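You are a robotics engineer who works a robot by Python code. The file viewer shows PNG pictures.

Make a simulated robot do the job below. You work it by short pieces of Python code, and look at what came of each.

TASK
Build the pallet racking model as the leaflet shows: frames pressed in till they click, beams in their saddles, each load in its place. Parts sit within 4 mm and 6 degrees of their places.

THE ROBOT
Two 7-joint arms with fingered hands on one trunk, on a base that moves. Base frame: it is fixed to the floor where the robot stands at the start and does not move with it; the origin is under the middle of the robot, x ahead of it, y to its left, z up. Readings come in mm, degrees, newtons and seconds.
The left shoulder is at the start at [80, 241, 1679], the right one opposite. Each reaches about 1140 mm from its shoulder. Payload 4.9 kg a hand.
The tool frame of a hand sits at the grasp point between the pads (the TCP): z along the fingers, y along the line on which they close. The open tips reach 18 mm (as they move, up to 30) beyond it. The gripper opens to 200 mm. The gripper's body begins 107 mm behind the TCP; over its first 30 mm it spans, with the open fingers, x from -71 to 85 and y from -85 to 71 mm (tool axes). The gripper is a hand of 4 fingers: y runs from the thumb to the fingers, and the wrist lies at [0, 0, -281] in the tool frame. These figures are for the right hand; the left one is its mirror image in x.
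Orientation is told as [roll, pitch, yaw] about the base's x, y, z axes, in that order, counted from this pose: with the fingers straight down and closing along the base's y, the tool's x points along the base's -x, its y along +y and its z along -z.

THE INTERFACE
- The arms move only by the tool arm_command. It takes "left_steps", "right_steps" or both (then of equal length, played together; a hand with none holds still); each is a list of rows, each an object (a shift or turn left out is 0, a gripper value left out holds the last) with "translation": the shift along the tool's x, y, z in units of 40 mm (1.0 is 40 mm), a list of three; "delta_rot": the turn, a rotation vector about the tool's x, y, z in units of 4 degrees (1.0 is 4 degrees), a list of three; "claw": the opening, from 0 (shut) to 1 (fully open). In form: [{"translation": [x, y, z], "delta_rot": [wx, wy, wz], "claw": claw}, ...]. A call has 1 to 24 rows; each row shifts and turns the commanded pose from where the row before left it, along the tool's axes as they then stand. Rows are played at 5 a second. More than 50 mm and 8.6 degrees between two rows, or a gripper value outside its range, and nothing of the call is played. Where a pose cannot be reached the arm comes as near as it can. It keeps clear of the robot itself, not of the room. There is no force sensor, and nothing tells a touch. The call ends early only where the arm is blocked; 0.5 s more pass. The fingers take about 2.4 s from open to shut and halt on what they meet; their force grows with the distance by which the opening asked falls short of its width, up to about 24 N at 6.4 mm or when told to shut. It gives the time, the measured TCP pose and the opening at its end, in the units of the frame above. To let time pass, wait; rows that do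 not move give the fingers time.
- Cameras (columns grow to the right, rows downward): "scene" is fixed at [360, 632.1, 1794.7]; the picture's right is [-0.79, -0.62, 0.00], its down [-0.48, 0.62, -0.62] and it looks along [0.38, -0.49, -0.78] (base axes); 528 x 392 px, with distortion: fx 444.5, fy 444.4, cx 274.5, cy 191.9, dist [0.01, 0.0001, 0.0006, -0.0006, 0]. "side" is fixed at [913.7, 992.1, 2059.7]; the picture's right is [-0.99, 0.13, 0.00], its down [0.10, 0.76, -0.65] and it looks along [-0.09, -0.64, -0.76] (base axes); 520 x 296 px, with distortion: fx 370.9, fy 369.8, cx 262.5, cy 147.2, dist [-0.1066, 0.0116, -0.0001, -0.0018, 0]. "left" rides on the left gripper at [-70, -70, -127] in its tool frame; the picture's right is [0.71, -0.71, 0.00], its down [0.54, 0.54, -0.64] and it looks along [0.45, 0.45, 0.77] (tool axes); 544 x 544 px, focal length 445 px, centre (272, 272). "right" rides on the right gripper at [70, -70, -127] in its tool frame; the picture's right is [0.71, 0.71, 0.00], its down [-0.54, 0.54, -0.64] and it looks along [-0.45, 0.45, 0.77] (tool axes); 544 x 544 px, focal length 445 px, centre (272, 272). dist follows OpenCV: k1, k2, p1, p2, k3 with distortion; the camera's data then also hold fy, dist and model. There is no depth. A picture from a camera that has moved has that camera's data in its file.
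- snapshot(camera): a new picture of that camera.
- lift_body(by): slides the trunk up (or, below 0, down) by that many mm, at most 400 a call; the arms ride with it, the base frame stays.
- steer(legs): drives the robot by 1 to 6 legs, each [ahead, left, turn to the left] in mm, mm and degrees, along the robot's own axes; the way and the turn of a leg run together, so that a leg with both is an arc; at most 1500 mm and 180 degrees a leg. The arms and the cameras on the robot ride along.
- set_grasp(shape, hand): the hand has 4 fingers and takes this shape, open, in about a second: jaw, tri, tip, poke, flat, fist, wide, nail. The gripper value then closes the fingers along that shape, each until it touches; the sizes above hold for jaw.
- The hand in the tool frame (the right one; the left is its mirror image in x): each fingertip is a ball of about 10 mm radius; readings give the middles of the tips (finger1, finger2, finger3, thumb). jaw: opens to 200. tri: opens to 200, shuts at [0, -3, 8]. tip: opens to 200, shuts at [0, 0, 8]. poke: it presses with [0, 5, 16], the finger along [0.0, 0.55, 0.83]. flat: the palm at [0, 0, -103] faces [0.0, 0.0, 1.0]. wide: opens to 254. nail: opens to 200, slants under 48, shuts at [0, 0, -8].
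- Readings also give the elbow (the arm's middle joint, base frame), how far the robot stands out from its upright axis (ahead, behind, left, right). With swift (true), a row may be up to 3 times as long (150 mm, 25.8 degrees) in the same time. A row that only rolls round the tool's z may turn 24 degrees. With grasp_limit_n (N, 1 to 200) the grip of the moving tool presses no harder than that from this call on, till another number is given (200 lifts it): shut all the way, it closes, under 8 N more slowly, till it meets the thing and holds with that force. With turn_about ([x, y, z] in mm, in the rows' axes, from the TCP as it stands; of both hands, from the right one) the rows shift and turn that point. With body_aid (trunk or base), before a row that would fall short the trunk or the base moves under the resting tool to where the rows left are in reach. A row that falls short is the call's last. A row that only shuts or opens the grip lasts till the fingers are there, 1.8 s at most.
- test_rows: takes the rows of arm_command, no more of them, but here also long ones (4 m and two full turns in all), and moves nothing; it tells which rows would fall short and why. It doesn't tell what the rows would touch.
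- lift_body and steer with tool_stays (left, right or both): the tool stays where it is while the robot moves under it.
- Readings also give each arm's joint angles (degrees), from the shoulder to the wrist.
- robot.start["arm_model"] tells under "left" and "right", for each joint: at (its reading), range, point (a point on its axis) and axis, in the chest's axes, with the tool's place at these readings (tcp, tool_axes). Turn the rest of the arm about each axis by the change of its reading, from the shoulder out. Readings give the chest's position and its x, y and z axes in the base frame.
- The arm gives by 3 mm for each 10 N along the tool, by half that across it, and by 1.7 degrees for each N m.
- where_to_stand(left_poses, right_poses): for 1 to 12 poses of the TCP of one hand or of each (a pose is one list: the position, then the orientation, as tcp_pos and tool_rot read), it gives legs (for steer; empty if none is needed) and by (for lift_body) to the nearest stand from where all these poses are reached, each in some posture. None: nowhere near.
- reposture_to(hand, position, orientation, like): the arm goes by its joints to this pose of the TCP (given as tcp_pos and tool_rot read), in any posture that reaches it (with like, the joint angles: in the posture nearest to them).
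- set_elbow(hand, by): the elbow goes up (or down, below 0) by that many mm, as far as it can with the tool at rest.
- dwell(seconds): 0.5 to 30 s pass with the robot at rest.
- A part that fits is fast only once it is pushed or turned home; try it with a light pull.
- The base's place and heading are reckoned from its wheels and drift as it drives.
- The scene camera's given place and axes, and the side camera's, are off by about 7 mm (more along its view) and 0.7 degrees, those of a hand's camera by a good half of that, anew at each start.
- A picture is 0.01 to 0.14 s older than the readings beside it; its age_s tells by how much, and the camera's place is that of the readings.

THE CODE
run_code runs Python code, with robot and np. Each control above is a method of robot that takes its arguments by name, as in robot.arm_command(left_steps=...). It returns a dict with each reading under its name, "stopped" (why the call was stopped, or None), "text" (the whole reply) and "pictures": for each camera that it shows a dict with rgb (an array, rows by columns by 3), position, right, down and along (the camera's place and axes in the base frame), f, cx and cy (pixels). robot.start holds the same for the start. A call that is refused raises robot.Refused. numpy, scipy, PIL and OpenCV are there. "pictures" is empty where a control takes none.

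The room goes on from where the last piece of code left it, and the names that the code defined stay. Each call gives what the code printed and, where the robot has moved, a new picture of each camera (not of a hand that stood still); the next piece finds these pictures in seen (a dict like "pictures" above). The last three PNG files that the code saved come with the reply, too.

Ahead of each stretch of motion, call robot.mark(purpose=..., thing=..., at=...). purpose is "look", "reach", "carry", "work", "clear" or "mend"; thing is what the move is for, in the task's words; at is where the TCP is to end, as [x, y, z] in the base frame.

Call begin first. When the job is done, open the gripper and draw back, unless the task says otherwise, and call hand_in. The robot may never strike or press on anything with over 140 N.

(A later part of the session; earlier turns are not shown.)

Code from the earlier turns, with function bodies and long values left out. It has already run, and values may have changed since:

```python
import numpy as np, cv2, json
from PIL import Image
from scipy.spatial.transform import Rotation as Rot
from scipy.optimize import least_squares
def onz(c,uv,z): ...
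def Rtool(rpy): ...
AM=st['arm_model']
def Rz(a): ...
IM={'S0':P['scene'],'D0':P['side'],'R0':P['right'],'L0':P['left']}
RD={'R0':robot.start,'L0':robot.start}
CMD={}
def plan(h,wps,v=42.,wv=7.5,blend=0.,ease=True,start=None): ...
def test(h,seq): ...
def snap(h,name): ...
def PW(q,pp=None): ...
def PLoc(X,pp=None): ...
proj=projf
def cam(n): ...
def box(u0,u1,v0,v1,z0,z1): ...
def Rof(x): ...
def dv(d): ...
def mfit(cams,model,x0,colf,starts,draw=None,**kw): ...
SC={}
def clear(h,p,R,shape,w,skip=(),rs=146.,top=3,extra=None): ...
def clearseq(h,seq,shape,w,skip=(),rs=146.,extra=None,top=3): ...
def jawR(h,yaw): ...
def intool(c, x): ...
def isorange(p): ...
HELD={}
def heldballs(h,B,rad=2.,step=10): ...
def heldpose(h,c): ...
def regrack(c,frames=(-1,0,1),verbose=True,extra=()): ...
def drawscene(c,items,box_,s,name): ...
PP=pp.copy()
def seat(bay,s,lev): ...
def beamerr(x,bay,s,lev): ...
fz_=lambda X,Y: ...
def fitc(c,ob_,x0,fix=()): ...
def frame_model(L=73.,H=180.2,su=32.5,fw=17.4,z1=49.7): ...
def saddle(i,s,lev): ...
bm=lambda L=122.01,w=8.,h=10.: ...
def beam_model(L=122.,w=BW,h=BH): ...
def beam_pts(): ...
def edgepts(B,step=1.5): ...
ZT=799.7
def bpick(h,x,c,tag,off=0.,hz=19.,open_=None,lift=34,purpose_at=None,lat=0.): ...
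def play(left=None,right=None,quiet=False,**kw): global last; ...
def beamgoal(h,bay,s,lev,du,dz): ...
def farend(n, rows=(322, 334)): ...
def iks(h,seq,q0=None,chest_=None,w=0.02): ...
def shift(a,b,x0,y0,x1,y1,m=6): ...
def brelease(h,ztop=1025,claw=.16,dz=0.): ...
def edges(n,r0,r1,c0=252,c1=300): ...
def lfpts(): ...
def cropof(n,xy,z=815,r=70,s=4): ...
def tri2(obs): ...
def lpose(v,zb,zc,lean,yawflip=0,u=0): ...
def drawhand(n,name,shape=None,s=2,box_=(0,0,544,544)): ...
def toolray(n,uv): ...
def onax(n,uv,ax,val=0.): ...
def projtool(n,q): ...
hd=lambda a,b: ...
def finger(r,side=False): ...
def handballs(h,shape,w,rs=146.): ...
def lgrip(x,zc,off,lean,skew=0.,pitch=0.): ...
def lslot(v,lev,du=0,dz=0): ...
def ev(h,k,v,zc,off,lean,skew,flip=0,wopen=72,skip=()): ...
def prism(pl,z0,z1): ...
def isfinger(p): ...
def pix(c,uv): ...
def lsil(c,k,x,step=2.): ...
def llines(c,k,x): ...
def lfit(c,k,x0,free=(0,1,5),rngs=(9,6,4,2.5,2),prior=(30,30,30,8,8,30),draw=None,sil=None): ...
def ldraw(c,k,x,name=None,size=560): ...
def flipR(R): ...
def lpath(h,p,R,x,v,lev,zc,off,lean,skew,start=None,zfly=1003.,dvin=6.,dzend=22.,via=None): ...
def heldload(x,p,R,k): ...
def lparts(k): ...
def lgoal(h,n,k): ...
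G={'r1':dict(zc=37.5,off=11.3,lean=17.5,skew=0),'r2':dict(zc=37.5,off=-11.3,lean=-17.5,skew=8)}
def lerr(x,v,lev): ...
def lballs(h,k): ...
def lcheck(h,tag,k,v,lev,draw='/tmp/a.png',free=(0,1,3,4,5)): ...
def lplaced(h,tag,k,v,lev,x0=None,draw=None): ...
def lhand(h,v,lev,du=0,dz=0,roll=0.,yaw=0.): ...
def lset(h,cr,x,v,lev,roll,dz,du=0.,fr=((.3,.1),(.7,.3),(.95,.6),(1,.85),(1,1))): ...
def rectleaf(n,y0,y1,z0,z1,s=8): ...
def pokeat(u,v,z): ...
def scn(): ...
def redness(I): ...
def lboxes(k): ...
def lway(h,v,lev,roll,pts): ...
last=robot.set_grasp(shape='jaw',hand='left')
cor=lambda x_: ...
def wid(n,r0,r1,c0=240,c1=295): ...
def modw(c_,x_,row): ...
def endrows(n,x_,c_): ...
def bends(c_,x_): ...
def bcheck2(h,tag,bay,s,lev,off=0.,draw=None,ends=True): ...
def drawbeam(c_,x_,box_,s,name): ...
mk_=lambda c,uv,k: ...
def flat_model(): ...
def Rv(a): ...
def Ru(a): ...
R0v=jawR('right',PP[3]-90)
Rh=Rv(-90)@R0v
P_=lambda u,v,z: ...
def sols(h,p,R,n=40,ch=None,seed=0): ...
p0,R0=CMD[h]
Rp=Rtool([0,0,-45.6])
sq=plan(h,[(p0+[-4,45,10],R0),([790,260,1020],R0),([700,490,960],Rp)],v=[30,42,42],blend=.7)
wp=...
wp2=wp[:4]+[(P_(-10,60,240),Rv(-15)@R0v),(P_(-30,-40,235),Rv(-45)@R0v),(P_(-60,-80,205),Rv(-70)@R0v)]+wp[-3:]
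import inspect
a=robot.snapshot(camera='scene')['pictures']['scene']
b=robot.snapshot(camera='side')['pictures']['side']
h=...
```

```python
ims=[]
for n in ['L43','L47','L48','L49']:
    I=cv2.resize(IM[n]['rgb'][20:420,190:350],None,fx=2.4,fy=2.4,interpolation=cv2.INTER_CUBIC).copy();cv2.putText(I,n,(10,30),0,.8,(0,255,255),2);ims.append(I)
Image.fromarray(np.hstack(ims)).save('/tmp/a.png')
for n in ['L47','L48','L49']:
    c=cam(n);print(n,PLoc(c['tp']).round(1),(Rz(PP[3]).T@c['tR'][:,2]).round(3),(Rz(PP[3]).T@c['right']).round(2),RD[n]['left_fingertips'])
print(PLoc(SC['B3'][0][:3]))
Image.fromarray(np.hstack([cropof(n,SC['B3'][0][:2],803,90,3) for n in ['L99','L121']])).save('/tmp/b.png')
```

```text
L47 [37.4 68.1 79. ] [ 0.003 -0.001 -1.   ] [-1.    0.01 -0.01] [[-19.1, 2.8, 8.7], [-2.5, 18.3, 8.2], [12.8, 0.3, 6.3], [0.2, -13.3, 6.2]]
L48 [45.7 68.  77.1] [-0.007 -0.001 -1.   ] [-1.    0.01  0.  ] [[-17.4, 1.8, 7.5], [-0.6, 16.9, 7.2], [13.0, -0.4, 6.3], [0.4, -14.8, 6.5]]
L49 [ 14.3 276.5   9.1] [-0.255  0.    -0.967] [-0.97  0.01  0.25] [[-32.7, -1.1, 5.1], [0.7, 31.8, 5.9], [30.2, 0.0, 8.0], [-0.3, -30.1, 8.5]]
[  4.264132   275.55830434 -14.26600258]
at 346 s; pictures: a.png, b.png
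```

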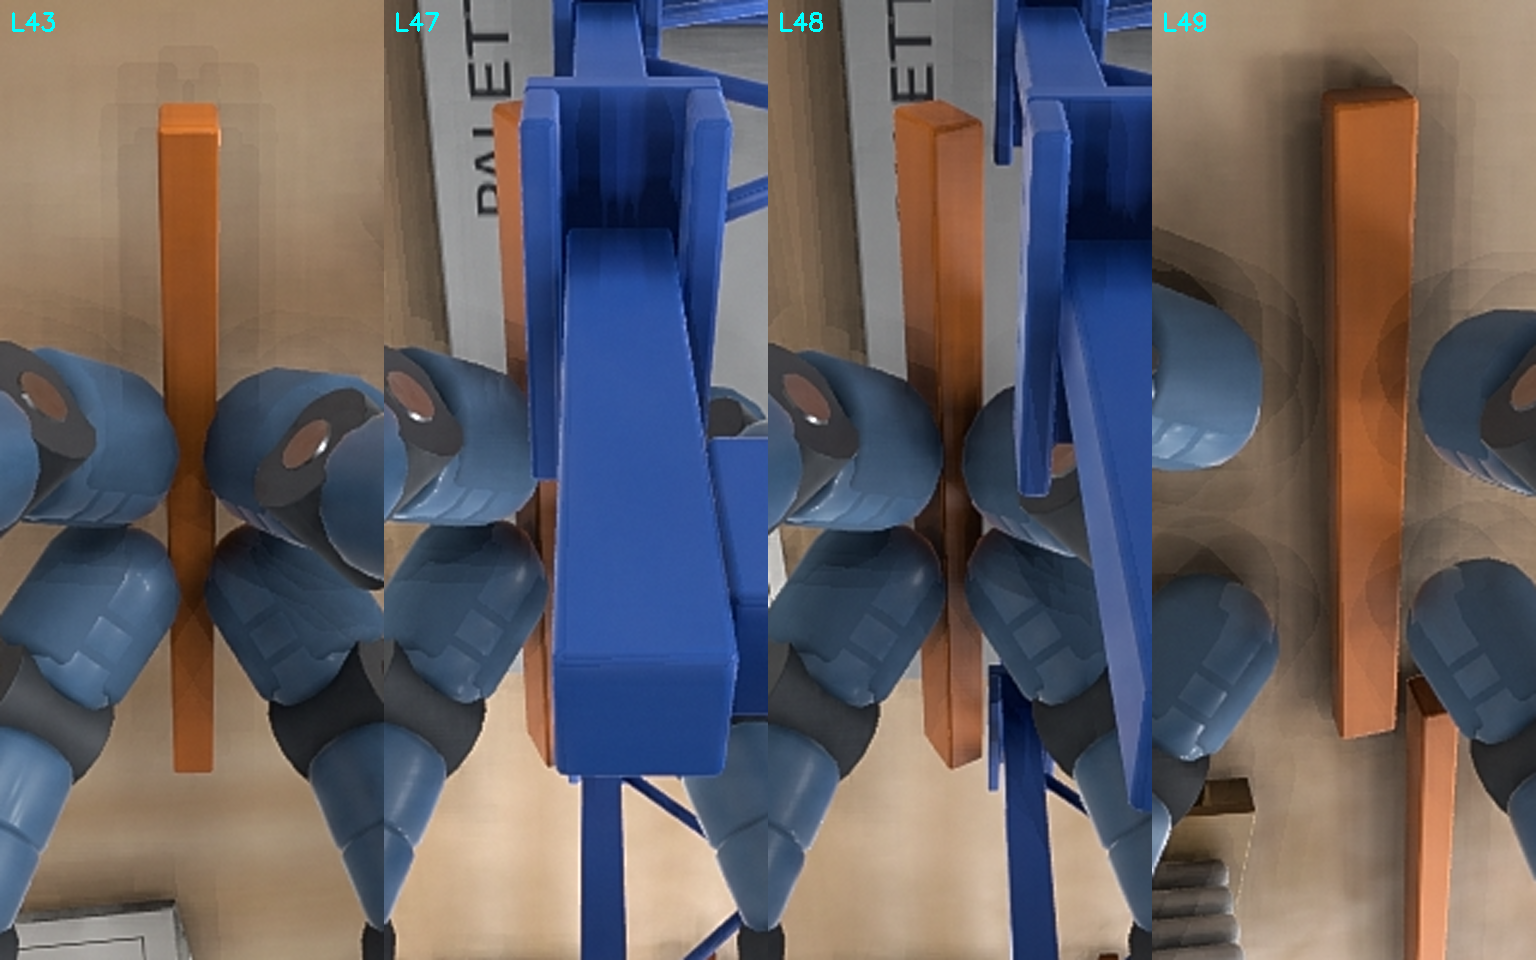

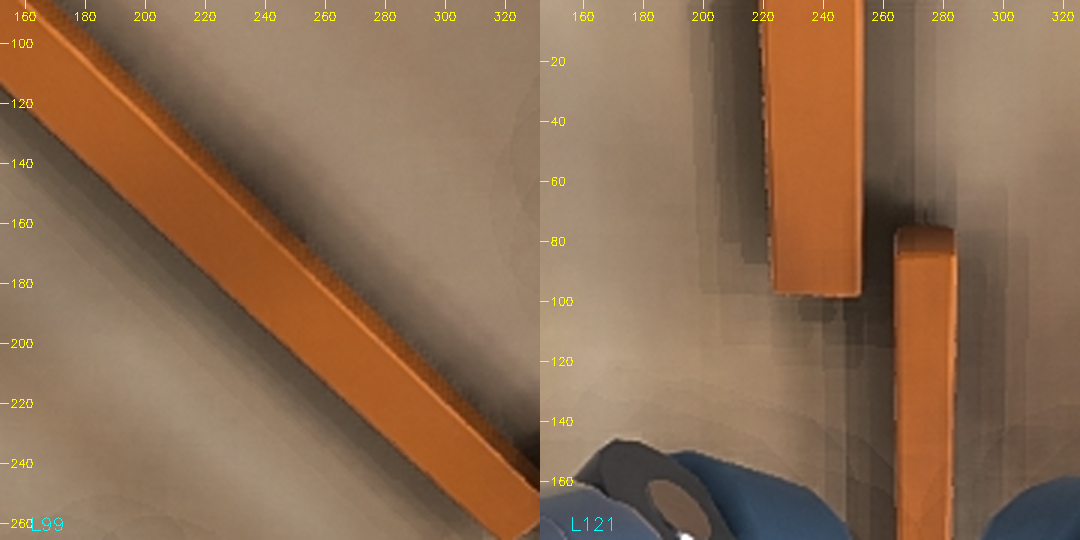

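```python
print(AM['right']['range'])
Rh2=Rv(-90)@jawR('right',PP[3]+90)
for R_,nm in((Rh,'Rh'),(Rh2,'Rh2')):
    S_=sols('right',P_(-42,-66,140),R_,40)
    seen_=[]
    for q,el in sorted(S_,key=lambda a:a[0][0]):
        if all(np.abs(q-s).max()>25 for s in seen_): seen_.append(q);print(nm,q.round(),el.round())
for sg in(1,-1):
    J=lambda a:jawR('right',PP[3]-90+sg*a)
    wps=[(P_(10,100,225),R0v),(P_(5,275,40),R0v),(P_(5,275,4),R0v),(P_(10,225,225),R0v),(P_(-10,150,240),J(90)),(P_(-10,60,240),Rv(-15)@J(170)),(P_(-30,-40,235),Rv(-45)@J(180)),(P_(-60,-80,205),Rv(-70)@J(180)),(P_(-70,-66,153),Rh2),(P_(-42,-66,153),Rh2),(P_(-42,-66,138),Rh2)]
    sq=[(p,R,None) for p,R in wps]
    print(sg,test('right',sq))
    for (q,e,el) in iks('right',plan('right',wps))[::6]: print('   ',q.round(),round(e,1),el.round())
```

```text
[[-107.0, 107.0], [-66.0, 124.0], [-147.0, 147.0], [2.0, 147.0], [-164.0, 164.0], [-115.0, 115.0], [-172.0, 172.0]]
Rh [-82. -34.  18.  88.  80.  60.  -6.] [ 364. -412. 1215.]
Rh [-47. -29.   9.  88.  54.  42.   4.] [ 260. -334. 1198.]
Rh [ -37.  -29.    5.   88. -135.  -38. -170.] [ 239. -305. 1196.]
Rh [ -13.  -29.   -3.   88. -162.  -31. -152.] [ 207. -234. 1195.]
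Rh [-13. -29.  -3.  88.  17.  31.  29.] [ 207. -231. 1195.]
Rh [ 32. -33. -17.  88. -43.  37.  72.] [ 210.  -74. 1210.]
Rh [  42.  -34.  -18.   88.  126.  -42. -102.] [ 225.  -37. 1217.]
Rh [ 76. -42. -20.  88.  96. -64. -91.] [ 327.   71. 1251.]
Rh [ 105.  -49.  -16.   88. -106.   88.   87.] [ 473.  104. 1287.]
Rh2 [ -58.  -30.   12.   88. -117.  -47.    0.] [ 286. -361. 1202.]
Rh2 [ -31.  -29.    3.   88.   38.   36. -166.] [ 229. -288. 1195.]
Rh2 [ -18.  -28.   -1.   88. -156.  -32.   24.] [ 212. -248. 1195.]
Rh2 [  -8.  -29.   -5.   88.   11.   31. -147.] [ 203. -216. 1196.]
Rh2 [  16.  -31.  -12.   88.  -23.   32. -122.] [ 198. -133. 1202.]
Rh2 [ 27. -32. -15.  88. 143. -35.  68.] [ 205.  -93. 1208.]
Rh2 [ 80. -43. -20.  88. -87.  67. -91.] [ 347.   81. 1256.]
1 every row is in reach
right fingertips at the last pose, as now bent (base frame): [[809.0, -207.0, 849.0], [814.0, -72.0, 922.0], [784.0, -3.0, 1056.0], [822.0, -132.0, 982.0]]
    [ 68.  51. -93.  92.  51. -89.  65.] 0.0 [ 551. -501. 1328.]
    [ 52.  43. -95. 105.  44. -98.  90.] 0.0 [ 599. -412. 1282.]
    [ 22.  39. -87.  94.  39. -95. 107.] 0.0 [ 659. -262. 1264.]
    [ -7.  39. -80.  61.  40. -74. 109.] 0.0 [ 661. -120. 1267.]
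    [ 10.  45. -82.  93.  45. -98. 107.] 0.0 [ 701. -210. 1296.]
    [ 17.  52. -93.  98.  52. -93.  67.] 0.0 [ 726. -257. 1330.]
    [  22.   60. -102.  104.   57.  -88.   28.] 0.0 [ 750. -297. 1377.]
    [  25.   70. -114.  112.   52.  -80.   -5.] 0.0 [ 772. -334. 1441.]
    [  32.   77. -131.  126.   24.  -75.  -20.] 0.0 [ 761. -396. 1485.]
    [  67.   50. -145.  118.  -39.  -74.  -38.] 87.3 [ 529. -482. 1298.]
-1 right hand would fall short: row 6, 7, 8, 9, 10, 11 (row 6: the arm would meet the other arm; short by 25.0 mm and 23.0 degrees; another posture of the arm reaches the last pose; with body_aid the robot looks for a place from which the rows are in reach)
right fingertips at the last pose, as now bent (base frame): [[809.0, -207.0, 849.0], [814.0, -72.0, 922.0], [784.0, -3.0, 1056.0], [822.0, -132.0, 982.0]]
    [ 68.  51. -93.  92.  51. -89.  65.] 0.0 [ 551. -501. 1328.]
    [ 52.  43. -95. 105.  44. -98.  90.] 0.0 [ 599. -412. 1282.]
    [ 22.  39. -87.  94.  39. -95. 107.] 0.0 [ 659. -262. 1264.]
    [ -7.  39. -80.  61.  40. -74. 109.] 0.0 [ 661. -120. 1267.]
    [   9.   42.  -79.   93.   42. -100.  121.] 0.0 [ 688. -204. 1282.]
    [  13.   33.  -72.   98.   33. -107.  157.] 0.0 [ 635. -214. 1240.]
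    [ -33.   11.   -2.  105.    1. -113.  170.] 14.3 [ 488. -124. 1179.]
    [-100.   38.   96.  114.  -34.  -96.  170.] 0.0 [ 372.   81. 1255.]
    [-98.  63. 125. 126. -25. -63. 166.] 0.0 [ 359.  195. 1387.]
    [-105.   52.  145.  119.   39.  -46.  138.] 88.4 [ 317.  133. 1309.]
at 346 s; pictures: scene, side
```

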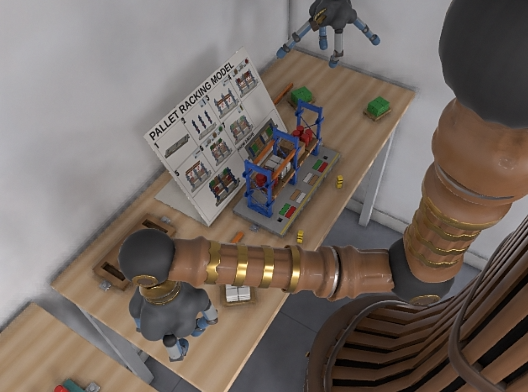

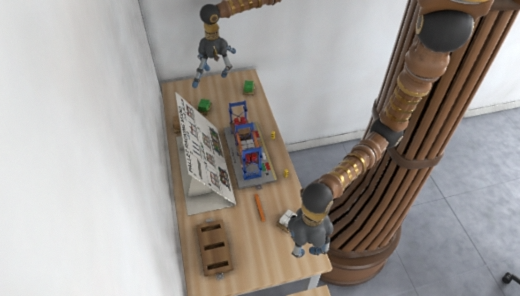

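```python
h='right'
xb=SC['B3'][0]
pre=np.r_[xb[:2],ZT+18+40]
wps=[(P_(40,-290,222),None,.3),(P_(10,-150,230),R0v,.2),(P_(8,170,230),R0v,.2),(P_(5,270,170),R0v,.2),(pre,R0v,.2)]
sq=plan(h,wps,v=[42,45,45,42,30],blend=1.2)
print(len(sq),clearseq(h,sq,'jaw',[200,170,150,120,100,80,60,50]+[45]*(len(sq)-8),skip=('B3',),top=4))
print(test(h,sq[:24]))
```

```text
20 [(24.8, 'frame1', 'f[0, 1]2', 12), (30.6, 'frame-1', 'f[0, -1]2', 4), (32.7, 'frame0', 'f[1, 0]2', 7), (40.1, 'table', 'f[1, 0]2', 19)]
every row is in reach
right fingertips at the last pose, as now bent (base frame): [[906.0, 356.0, 872.0], [849.0, 214.0, 851.0], [725.0, 126.0, 871.0], [782.0, 267.0, 850.0]]
at 346 s; pictures: scene, side
```

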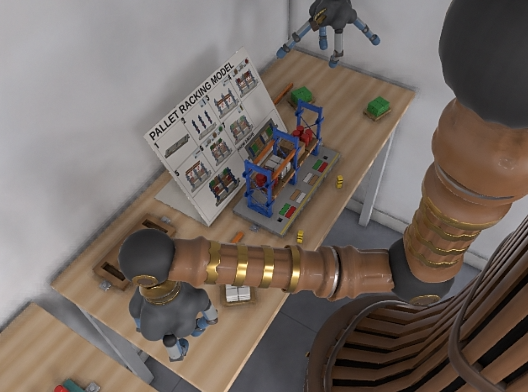

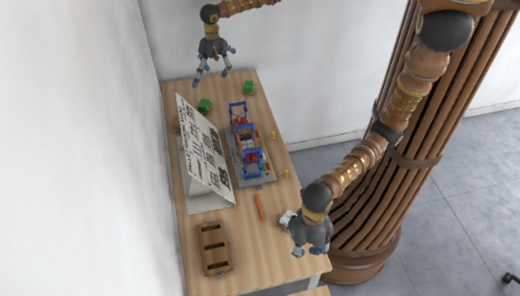

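```python
robot.mark(purpose='reach',thing='beam',at=[float(xb[0]),float(xb[1]),ZT+18])
r=robot.set_grasp(shape='jaw',hand='right');print(r['stopped'])
r=play(right=sq)
snap('right','R129');c=cam('R129')
x,info=mfit([c],flat_model,xb.copy(),isorange,([0,0,0],),free=(0,1,5),rngs=(10,8,4,2.5,2),prior=[30,30,30,.6,.6,30],draw='/tmp/a.png')
print(x.round(2),info,intool(c,x),PLoc(x[:3]).round(1))
x2,info=mfit([c],flat_model,x.copy(),isorange,([0,0,0],),free=(0,1,2,5),rngs=(4,2.5,2),prior=[30,30,30,.6,.6,30])
print(x2.round(2),info,intool(c,x2))
print(r['right_joint angles'],r['right_fingertips'],c['tp']-CMD['right'][0])
```

```text
None
 t=352.5 r cmd [815.4, 241.3, 857.7] err [0.3, 0.3, 1.8] [0.0, 0.0, 0.2] w 40.2 el [658, -128, 1266] q [-5, 39, -80, 66, 39, -77, 110]
[816.29 241.38 799.7    0.     0.     6.3 ] score=147 n=[238] med=0.45px sig=[0.02, 0.06, 0.0, 0.0, 0.0, 0.03] [-0.3, 0.0, 58.5] [  5.1 275.6 -14.3]
[816.12 243.1  808.05   0.     0.     6.37] score=163 n=[189] med=0.17px sig=[0.02, 0.12, 0.48, 0.0, 0.0, 0.03] [-0.3, -1.7, 50.2]
[-4.9, 38.8, -79.8, 65.5, 39.0, -77.0, 109.6] [[29.4, 1.4, 7.8], [-0.1, 29.5, 8.4], [-29.4, -0.1, 7.9], [0.2, -30.2, 8.3]] [0.5967815  0.11493469 0.54012759]
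at 353 s; pictures: scene, right, side, a.png
```

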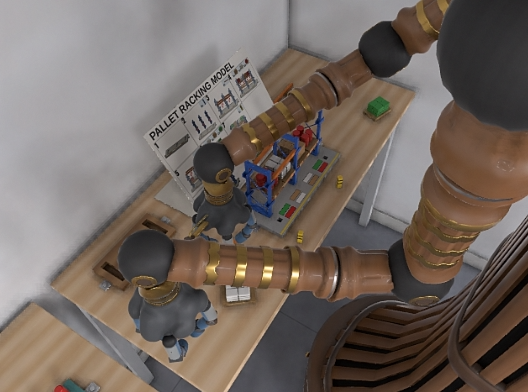

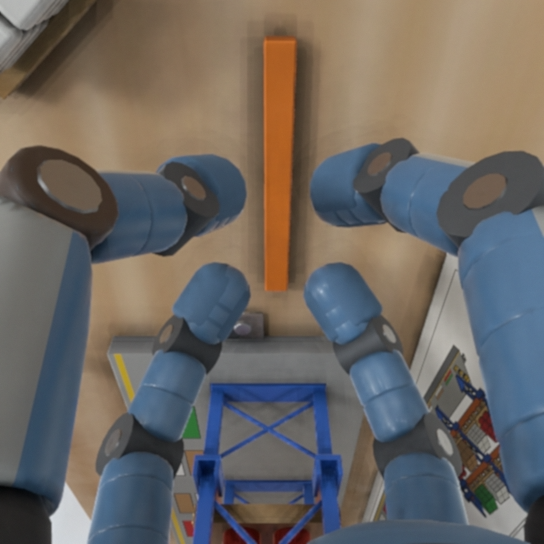

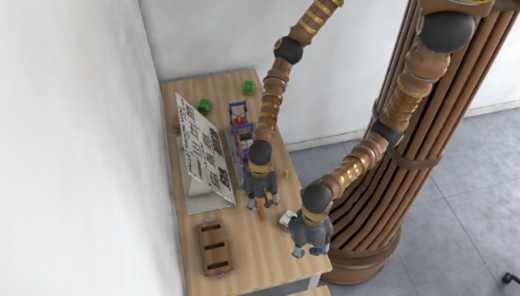

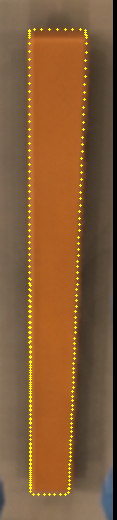

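```python
def fends(c_,x_,H=7.6):
    g=c_['rgb'].astype(float);L_=np.array([[0,b,z] for b in(-61,61) for z in(0,H)]);uv=proj(c_,x_[:3]+L_@Rof(x_).T);ii=(uv[:,1].argmin(),uv[:,1].argmax());o=[]
    for i in ii:
        u_,v_=uv[i];rows=np.arange(int(v_)-7,int(v_)+9);rows=rows[(rows>=0)&(rows<544)];pr=g[rows,int(u_)-4:int(u_)+5].mean(1);f=(pr[:,0]-pr[:,1])/(pr.sum(1)+15)
        d=np.gradient(f)*(1 if i==ii[0] else -1);j=np.clip(d.argmax(),2,len(d)-3);w=np.clip(d[j-2:j+3],0,None);o.append(float((rows[j-2:j+3]*w).sum()/w.sum()))
    L_=L_[list(ii)];s_=least_squares(lambda y:proj(c_,x_[:3]+(L_+[0,y[0],y[1]])@Rof(x_).T)[:,1]-o,[0,0]);x2=x_.copy();x2[:3]+=Rof(x_)@[0,*s_.x];return x2,np.round(o,1)
x3,o=fends(c,x);print(x3.round(2),o,intool(c,x3))
cr=regrack(c);print(PLoc(cr['tp']).round(1),PLoc(c['tp']).round(1))
x4,o=fends(cr,x);print(PLoc(x4[:3]).round(1))
I=cv2.resize(c['rgb'][20:400,180:380],None,fx=3,fy=3,interpolation=cv2.INTER_CUBIC).copy()
for q in [[a,171,0] for a in range(-20,50,5)]+[[a,b,-6] for a in(-25,-5) for b in(171,192)]:
    p_=proj(c,PW(np.array([q],float)))[0];cv2.circle(I,tuple(np.round((p_-[180,20]+.5)*3-.5).astype(int)),2,(255,255,0),-1)
Image.fromarray(I).save('/tmp/a.png')
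print(wid('R129',60,70,250,310),wid('R129',270,280,250,310))
for row in(65,275):
    P=onz(c,np.array([[280,row],[281,row]],float),ZT+7.6);print(np.linalg.norm(P[0]-P[1]))
```

```text
[816.3  241.31 798.87   0.     0.     6.3 ] [ 35.3 290.3] [-0.3, 0.1, 59.4]
  rack [109, 0, 38, 306] [-0.95, 0.92, 1.47, 0.02, -0.12, 0.02] [0.2, 0.76, 0.39]
[  4.3 276.6  45.7] [  4.9 275.6  44.3]
[  5.1 276.5 -13.7]
[263.28, 296.01, 32.73] [264.34, 288.4, 24.07]
0.3693832534364968
0.5180325800889783
at 353 s; pictures: a.png
```

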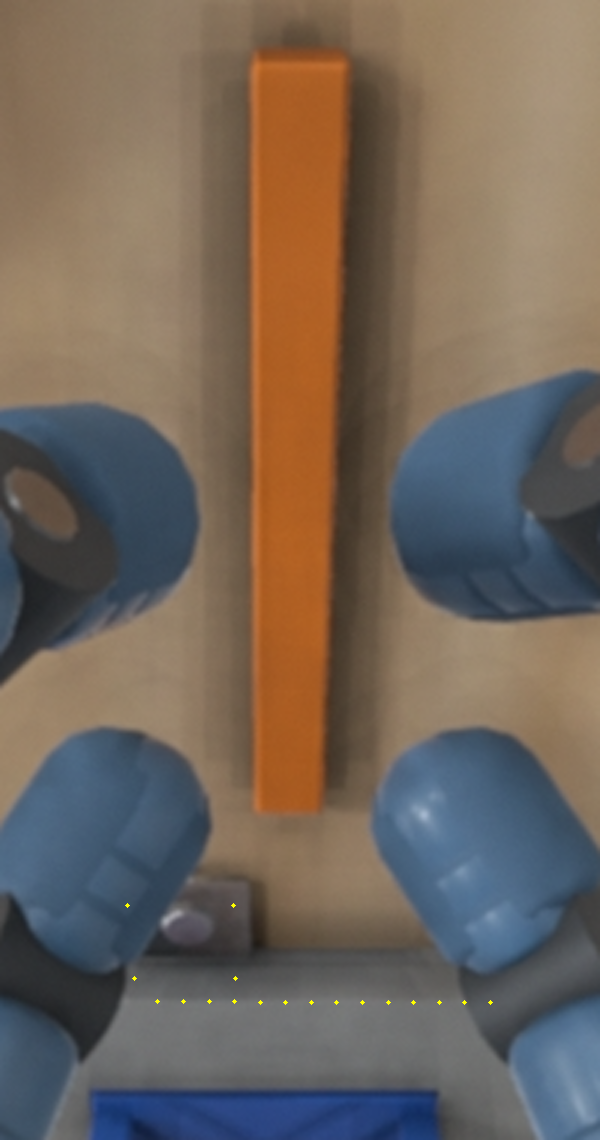

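```python
h='right';p,R=CMD[h]
t=np.array(intool(c,x3));g=p+Rof(x3)@np.array([-t[0],-t[1],17.4-t[2]])
R=Rz(x3[5]-PP[3])@R
b0=np.array([5.1,275.6,-14.3]);off=g-P_(*b0)      # commanded TCP from the beam's bottom centre
def rp(u,v,z,a): return (P_(u,v,z)+Ru(-a)@off,Ru(-a)@R,None)
up=[rp(5.1,275.6,-11.5,0),rp(6.5,273.5,-5,1.5),rp(12,262,1,4.5),rp(20,242,3.5,7.3),rp(27,222,2.5,8.06),rp(30,212.8,-1,8.06),rp(30,211.6,-4,8.06),rp(30,211.6,-5.4,8.06)]
print(g,clearseq(h,[(g,R,None)]+up,'jaw',34,skip=('B3','table'),top=3),clear(h,up[-1][0]+Ru(-8.06)@dv([0,-3,-5.5]),up[-1][1],'jaw',34,skip=('B3',)))
sq=plan(h,[(g+[0,0,12],R),(g,R)],v=[14,5],ease=False)+[(g,R,None)]
r=play(right=sq);print(r['right_fingertips'])
r=play(right=[(g,R,0.),(g,R,None)],grasp_limit_n=2.5);w=r['right_grip_width'];print(w,r['right_fingertips'])
if 14<w<25:
    robot.mark(purpose='carry',thing='beam',at=up[-1][0].tolist())
    r=play(right=up);print(r['right_grip_width'],r['right_fingertips'])
    snap('right','R130')
    p1,R1=CMD[h]
    robot.mark(purpose='reach',thing='beam',at=p1.tolist())
    r=play(right=[(p1,R1,.175),(p1,R1,None)],grasp_limit_n=200)
snap('right','R131')
Image.fromarray(np.hstack([cv2.resize(IM[n]['rgb'][0:420,170:380],None,fx=2.4,fy=2.4,interpolation=cv2.INTER_CUBIC) for n in('R130','R131') if n in IM])).save('/tmp/a.png')
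```

```text
[815.7428006  241.21560423 815.7       ] [(9.0, 'plate', 'f[-1, 0]2', 8), (16.2, 'frame1', 'f[-1, 0]0', 7), (29.8, 'w2', 'f[0, -1]0', 0)] [(-0.8, 'table', 'f[0, -1]2'), (6.3, 'plate', 'f[-1, 0]2'), (12.5, 'frame1', 'f[-1, 0]0')]
 t=353.8 r cmd [815.7, 241.2, 815.7] err [0.5, 1.5, 2.6] [0.0, 0.0, 0.1] w 40.5 el [653, -107, 1263] q [-9, 38, -78, 57, 39, -72, 108]
[[29.7, 0.1, 7.6], [-0.1, 29.5, 8.4], [-29.4, -0.1, 7.9], [-0.3, -29.7, 8.4]]
 t=354.7 r cmd [815.7, 241.2, 815.7] err [0.6, 1.7, 2.6] [0.0, 0.0, 0.1] w 22.0 el [653, -107, 1263] q [-9, 38, -78, 57, 39, -72, 108]
22.0 [[19.7, 0.7, 8.1], [0.8, 19.7, 7.5], [-19.6, 0.4, 7.7], [0.1, -20.5, 8.5]]
 t=356.6 r cmd [847.6, 182.8, 824.5] err [-0.2, 0.8, 3.9] [0.2, -0.1, 0.3] w 18.3 el [665, -122, 1271] q [-6, 40, -80, 58, 38, -78, 107]
18.3 [[14.8, 0.2, 6.0], [1.0, 15.2, 6.2], [-15.8, -1.2, 6.7], [-0.2, -15.7, 5.7]]
 t=357.8 r cmd [847.6, 182.8, 824.5] err [1.4, 1.0, 0.8] [0.2, -0.3, 0.2] w 35.1 el [663, -120, 1268] q [-6, 40, -81, 57, 38, -78, 107]
at 358 s; pictures: scene, right, side, a.png
```

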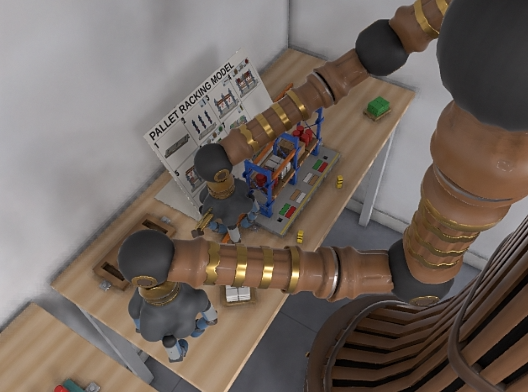

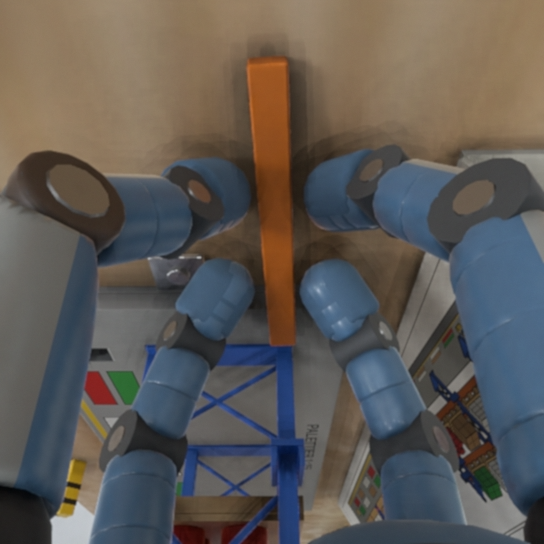

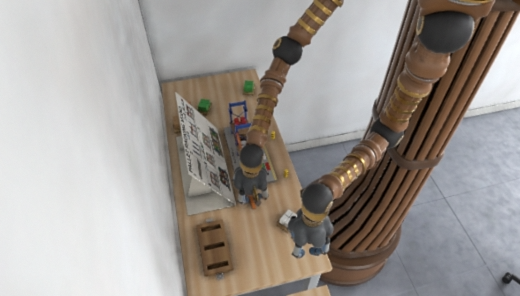

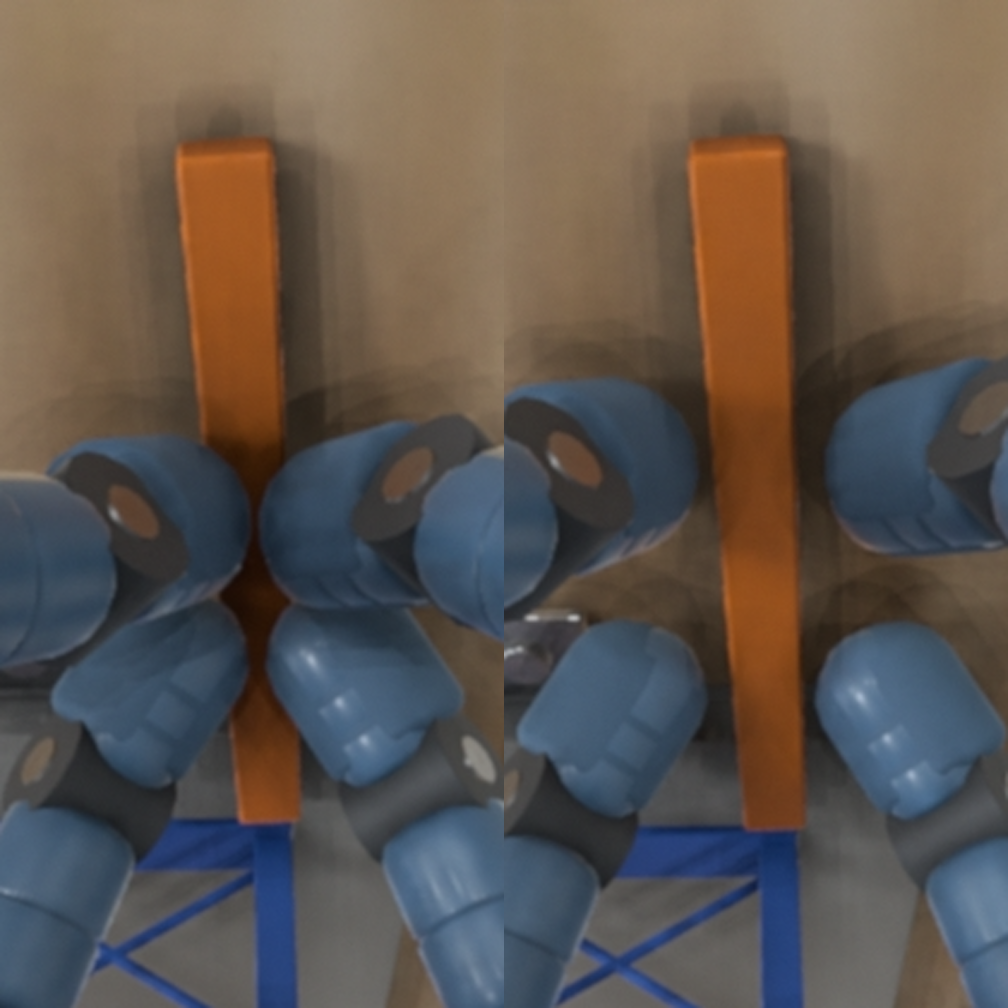

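```python
c=cam('R131');cr=regrack(c);print(PLoc(c['tp']).round(1),PLoc(cr['tp']).round(1))
x0=np.r_[P_(30,211.6,-5.75),-8.06,0,PP[3]+3]
fm=lambda:np.array([box(-6,6,-61,61,0,7.8)])
x,info=mfit([c],fm,x0,isorange,([0,0,0],),free=(0,5),rngs=(8,4,2.5,2),prior=[30,30,30,.6,.6,30],draw='/tmp/a.png')
x,o=fends(c,x,7.8)
x,info=mfit([c],fm,x,isorange,([0,0,0],),free=(0,5),rngs=(2.5,2),prior=[30,30,30,.6,.6,30],draw='/tmp/a.png')
print(x.round(2),info,o,intool(c,x),PLoc(x[:3]).round(1))
print(last['right_fingertips'])
xr=x.copy()
```

```text
rack [90, 48, 78, 228] [-0.53, -2.25, 0.53, 0.04, -0.08, -0.27] [0.11, 1.6, 0.58, 0.44]
[ 30.5 214.1  11.6] [ 29.3 212.   12. ]
[848.93 180.6  805.14  -8.06   0.     9.34] score=111 n=[165] med=0.34px sig=[0.02, 0.0, 0.0, 0.0, 0.0, 0.03] [ 65.3 346.5] [0.1, -0.2, 20.6] [ 30.5 211.4  -8.8]
[[27.1, -0.1, 7.4], [-0.7, 27.5, 8.3], [-26.5, 0.4, 8.4], [-0.8, -27.8, 7.7]]
at 358 s; pictures: a.png
```

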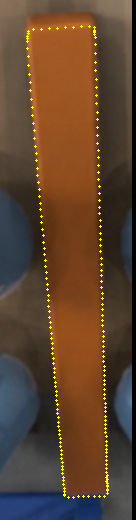

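```python
x0=xr.copy();x0[:3]+=Rof(xr)@[0,2.5,3]
x,o=fends(c,x0,7.8)
x,info=mfit([c],fm,x,isorange,([0,0,0],),free=(0,5),rngs=(2.5,2),prior=[30,30,30,.6,.6,30],draw='/tmp/a.png')
print(x.round(2),info,o,intool(c,x),PLoc(x[:3]).round(1))
xr=x.copy()
g_=c['rgb'].astype(float)[50:72,262:276].mean(1);print(np.c_[np.arange(50,72),g_.round()].astype(int).tolist())
```

```text
[848.48 184.1  807.14  -8.06   0.     9.29] score=116 n=[175] med=0.32px sig=[0.02, 0.0, 0.0, 0.0, 0.0, 0.02] [ 56.1 346. ] [0.0, -3.4, 18.1] [ 30.4 214.9  -6.8]
[[50, 99, 82, 66], [51, 96, 81, 64], [52, 94, 79, 63], [53, 92, 77, 61], [54, 93, 76, 59], [55, 98, 74, 55], [56, 106, 71, 48], [57, 117, 71, 40], [58, 127, 72, 36], [59, 134, 75, 35], [60, 141, 79, 37], [61, 147, 82, 37], [62, 158, 87, 37], [63, 173, 96, 41], [64, 182, 102, 43], [65, 181, 101, 42], [66, 176, 97, 39], [67, 171, 94, 38], [68, 169, 93, 37], [69, 167, 92, 37], [70, 165, 91, 36], [71, 164, 90, 36]]
at 358 s; pictures: a.png
```

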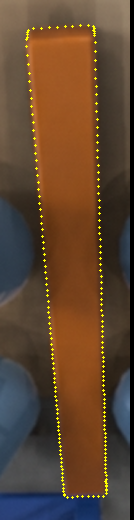

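```python
h='right';p,R=CMD[h]
R2=Rz(3.0)@R;g=p+Rof(xr)@np.array([0,0,-5.8])
print(clear(h,g+(c['tp']-p),R2,'jaw',35,skip=('B3',)))
robot.mark(purpose='reach',thing='beam',at=g.tolist())
r=play(right=[(p+(g-p)*.6,Rz(2)@R,None),(g,R2,None),(g,R2,None)]);print(r['right_fingertips'])
r=play(right=[(g,R2,0.),(g,R2,None),(g,R2,None)],grasp_limit_n=3);w=r['right_grip_width'];print(w,r['right_fingertips'])
if 16<w<27:
    robot.mark(purpose='carry',thing='beam',at=P_(-42,-66,138).tolist())
    r=play(right=[(g+dv([0,a,z]),Ru(b)@R2,None) for a,z,b in((0,3,0),(2,10,0),(6,20,1),(12,33,2),(17,45,3))]);print(r['right_grip_width'],r['right_fingertips'])
snap('right','R132')
Image.fromarray(np.hstack([cv2.resize(IM[n]['rgb'][0:420,170:380],None,fx=2.4,fy=2.4,interpolation=cv2.INTER_CUBIC) for n in('R131','R132') if n in IM])).save('/tmp/a.png')
```

```text
[(-0.5, 'table', 'f[0, -1]2'), (8.0, 'plate', 'f[-1, 0]2'), (14.1, 'frame1', 'f[-1, 0]0')]
 t=358.5 r cmd [847.8, 182.0, 818.7] err [0.2, 2.1, 4.4] [0.3, -0.0, -0.0] w 35.4 el [665, -120, 1271] q [-6, 40, -81, 57, 38, -77, 104]
[[27.1, -0.1, 7.4], [-0.7, 27.5, 8.3], [-26.5, 0.4, 8.4], [0.1, -26.2, 8.0]]
 t=359.6 r cmd [847.8, 182.0, 818.7] err [1.4, -0.1, 2.6] [0.3, -0.0, -0.0] w 20.9 el [665, -120, 1271] q [-6, 40, -81, 56, 38, -77, 104]
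20.9 [[18.5, 1.9, 7.9], [1.5, 19.1, 8.4], [-19.5, -1.2, 7.9], [0.1, -20.4, 7.3]]
 t=361.2 r cmd [845.8, 198.9, 863.7] err [1.2, 0.4, 1.1] [0.1, -0.1, 0.0] w 20.7 el [672, -137, 1276] q [-2, 40, -81, 65, 38, -81, 106]
20.7 [[18.5, 1.9, 7.9], [1.5, 19.1, 8.4], [-19.5, -1.2, 7.9], [0.1, -20.4, 7.3]]
at 361 s; pictures: scene, right, side, a.png
```

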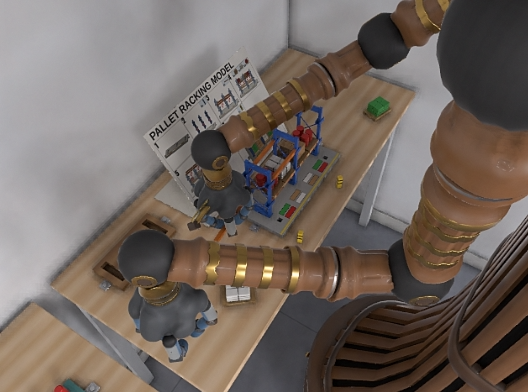

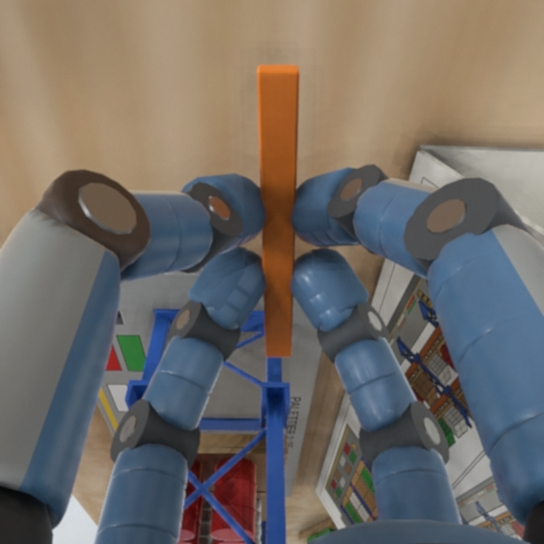

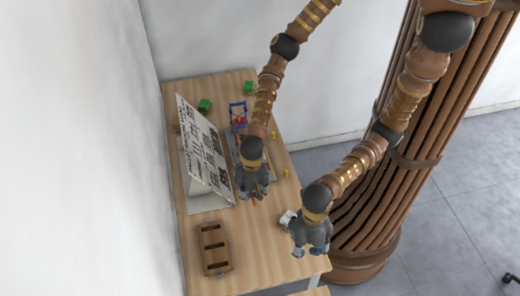

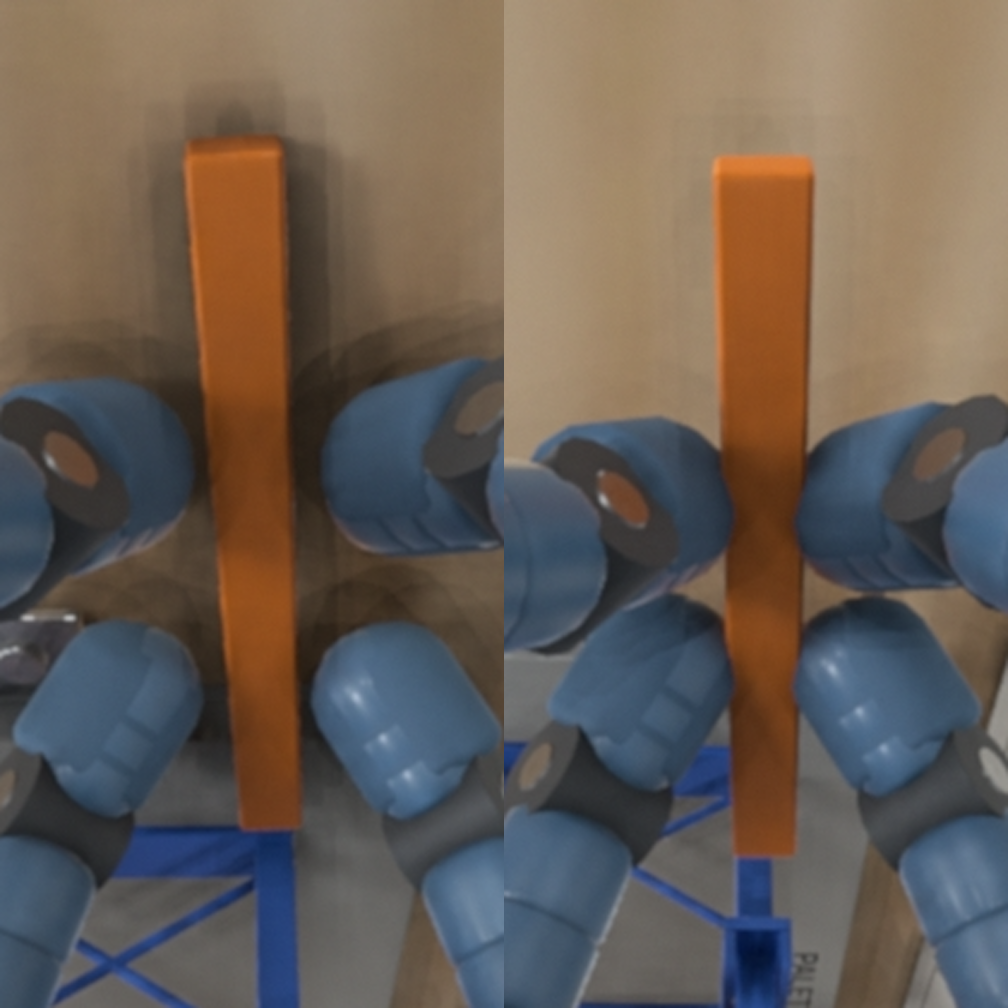

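```python
h='right';c=cam('R132')
Rb=c['tR']@(cam('R131')['tR'].T@Rz(-3.0)@Rof(xr))
e=Rot.from_matrix(Rb).as_euler('xyz',degrees=True);x0=np.r_[c['tp']-Rb@[0,-3,12.5],e]
x,info=mfit([c],fm,x0,isorange,([0,0,0],),free=(0,5),rngs=(4,2.5,2),prior=[30,30,30,.6,.6,30])
x,o=fends(c,x,7.8)
x,info=mfit([c],fm,x,isorange,([0,0,0],),free=(0,5),rngs=(2.5,2),prior=[30,30,30,.6,.6,30],draw='/tmp/a.png')
print(x.round(2),info,o,intool(c,x))
M_=np.array([[0,0,-1],[0,1,0],[1,0,0.]]);Ru_=Rof(x)@M_;pu=x[:3]+Rof(x)@[5.65,0,3.9]
HELD[h]=(c['tR'].T@(pu-c['tp']),c['tR'].T@Ru_);FLIP=1
g,Rg=beamgoal(h,-1,-1,1,-18,14);print(PLoc(g).round(1),np.degrees(Rot.from_matrix(Rg@Rh2.T).as_rotvec()).round(1),seat(-1,-1,1))
J=lambda a:jawR('right',PP[3]-90+a)
wps=[(P_(15,240,125),J(18)),(P_(-35,215,205),J(55)),(P_(-60,130,232),Rv(-12)@J(105)),(P_(-70,30,228),Rv(-42)@J(155)),(P_(-80,-50,190),Rv(-73)@J(178)),(g+dv([-18,0,3]),Rg),(g,Rg)]
print(test(h,[(p,R,None) for p,R in wps]))
sq=plan(h,wps,v=[36,40,40,40,36,25,12],wv=8.0,blend=1.0);print(len(sq),clearseq(h,sq,'jaw',21,skip=('B3',),extra=heldballs(h,beam_model()),top=5))
print(test(h,sq[:24]))
for (q,e,el) in iks('right',sq)[::3]: print('   ',q.round(),round(e,1),el.round())
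```

```text
[ 8.4742e+02  2.0074e+02  8.5248e+02 -5.1600e+00 -1.0000e-02  9.7300e+00] score=86 n=[156] med=0.65px sig=[0.03, 0.0, 0.0, 0.0, 0.0, 0.04] [ 64.2 357. ] [-0.4, -2.6, 12.4]
[-58.7 -63.1 152.2] [ 0.5  0.3 -0.3] (array([ 818.88714047, -101.959865  ,  946.10314265]), np.float64(6.551278384459067), np.float64(123.48981033071607))
every row is in reach
right fingertips at the last pose, as now bent (base frame): [[801.0, -114.0, 953.0], [799.0, -88.0, 952.0], [799.0, -89.0, 981.0], [802.0, -116.0, 981.0]]
30 [(9.8, 'frame-1', 'held', 29), (10.0, 'frame0', 'held', 29), (14.5, 'beamLF1', 'held', 29), (25.6, 'frame1', 'held', 0), (29.8, 'bR0', 'f[0, 1]2', 29)]
every row is in reach
right fingertips at the last pose, as now bent (base frame): [[770.0, -71.0, 1001.0], [769.0, -45.0, 1005.0], [783.0, -50.0, 1029.0], [783.0, -77.0, 1025.0]]
    [ -2.  41. -82.  67.  40. -81. 103.] 0.0 [ 677. -145. 1276.]
    [  8.  44. -88.  84.  44. -88.  86.] 0.0 [ 695. -195. 1289.]
    [ 13.  49. -94.  96.  49. -91.  70.] 0.0 [ 714. -230. 1312.]
    [  18.   54. -103.  106.   47.  -90.   54.] 0.0 [ 732. -270. 1341.]
    [  23.   61. -112.  115.   44.  -86.   39.] 0.0 [ 748. -313. 1382.]
    [  23.   68. -123.  122.   34.  -85.   31.] 0.0 [ 767. -325. 1424.]
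    [  21.   74. -136.  127.   18.  -87.   27.] 0.0 [ 784. -319. 1460.]
    [  35.   64. -145.  128.  -11.  -93.    2.] 0.0 [ 711. -398. 1385.]
    [  49.   50. -145.  118.  -32.  -93.  -24.] 72.9 [ 611. -423. 1298.]
    [  45.   31. -145.   77.  -68.  -97.   -7.] 108.5 [ 541. -322. 1210.]
at 361 s; pictures: scene, side, a.png
```

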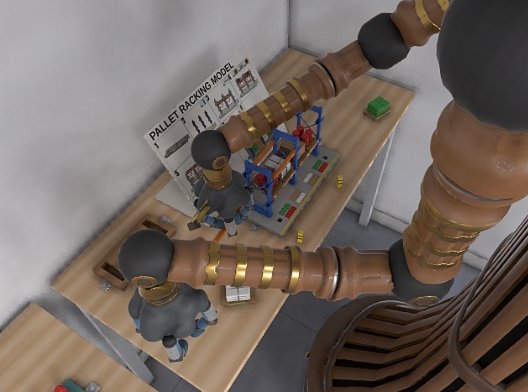

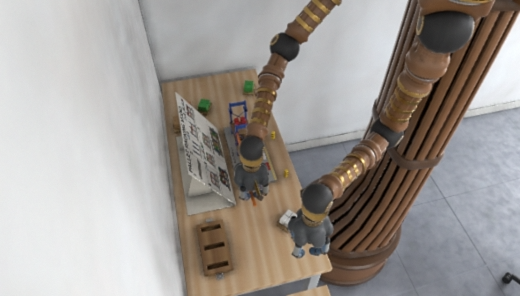

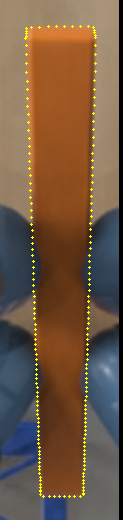

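```python
SC.pop('B3',None)
robot.mark(purpose='carry',thing='beam',at=beamgoal(h,-1,-1,1,0,0)[0].tolist())
r=play(right=sq[:24]);t=test(h,sq[24:]);print(t[:200])
if t.startswith('every'):
    r=play(right=sq[24:])
print(r['right_fingertips'])
snap('right','R133')
```

```text
t=368.1 r cmd [769.8, -60.8, 1018.6] err [0.3, -1.5, 0.9] [-0.1, -0.1, 0.4] w 20.7 el [140, -213, 1231] q [-8, -38, -12, 122, -33, -27, -96]
every row is in reach
right fingertips at the last pose, as now bent (base frame): [[801.0, -115.0, 953.0], [798.0, -89.0, 952.0], [799.0, -89.0, 981.0], [802.0, -116.0, 980.0]]
 t=371.8 r cmd [792.2, -102.4, 966.1] err [-0.1, -0.3, 0.8] [0.2, -0.1, 0.0] w 20.7 el [284, -379, 1212] q [-60, -33, 11, 92, -113, -50, -2]
[[19.1, -0.5, 8.0], [1.5, 19.1, 8.4], [-18.9, -0.8, 8.1], [0.1, -20.4, 7.3]]
at 372 s; pictures: scene, right, side
```

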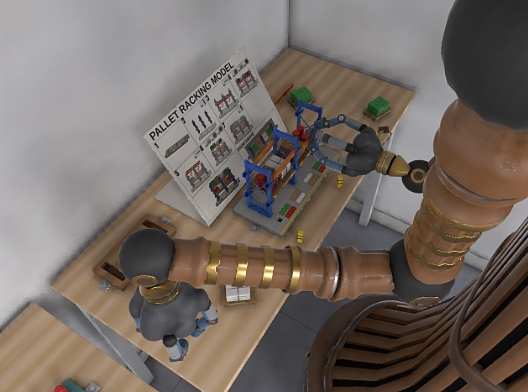

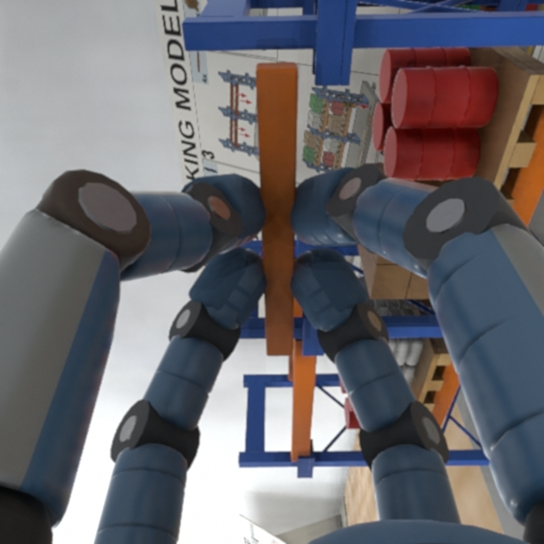

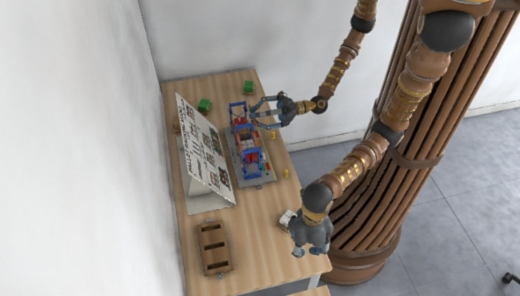

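```python
def hends(c_,x_):
    g=c_['rgb'].astype(float);L_=np.array([[a,b,5.65] for b in(-61,61) for a in(-3.9,3.9)]);uv=proj(c_,x_[:3]+L_@Rof(x_).T);ii=(uv[:,1].argmin(),uv[:,1].argmax());o=[]
    for i in ii:
        u_,v_=uv[i];rows=np.arange(int(v_)-6,int(v_)+7);pr=g[rows,int(u_)-6:int(u_)+3].mean(1);f=(pr[:,0]-pr[:,2])/(pr.sum(1)+15)
        d=np.gradient(f)*(1 if i==ii[0] else -1);j=np.clip(d.argmax(),2,len(d)-3);w=np.clip(d[j-2:j+3],0,None);o.append(float((rows[j-2:j+3]*w).sum()/w.sum()))
    L_=L_[list(ii)];s_=least_squares(lambda y:proj(c_,x_[:3]+(L_+[y[1],y[0],0])@Rof(x_).T)[:,1]-o,[0,0]);x2=x_.copy();x2[:3]+=Rof(x_)@[s_.x[1],s_.x[0],0];return x2,np.round(o,1),s_.x.round(2)
def hcheck(n,draw='/tmp/a.png'):
    c=cam(n);cr=regrack(c);xa=heldpose('right',cr);x,o,s_=hends(cr,xa)
    print(n,beamerr(x,-1,-1,1)[0],o,s_,'| by hold',beamerr(xa,-1,-1,1)[1].round(1).tolist(),'raw',beamerr(heldpose('right',c),-1,-1,1)[1].round(1).tolist(),'true-cmd',((cr['tp']-CMD['right'][0])@Rz(PP[3])).round(1))
    ims=[]
    for bx in((220,0,380,130),(220,280,380,410)):
        drawscene(cr,[SC['frame0'],SC['frame-1'],(x,beam_model())],bx,5,'/tmp/t.png');ims.append(np.array(Image.open('/tmp/t.png')))
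    Image.fromarray(np.hstack(ims)).save(draw);return x,cr
x,cr=hcheck('R133')
```

```text
plate not seen
  plate not seen
  plate not seen
  rack [102, 67, 271] [-2.31, -0.09, 0.49, -0.08, 0.11, -0.25] [0.19, 0.51, 0.46]
R133 mid [-17.8, -1.1, 14.3] right end u,z [-18.0, 14.1] left end u,z [-17.6, 14.5] gap 123.5 [ 62.8 354.3] [-0.06 -1.6 ] | by hold [-19.4, -1.2, 14.3] raw [-17.5, -0.8, 14.2] true-cmd [-1.4 -1.2  0.3]
at 372 s; pictures: t.png, a.png
```

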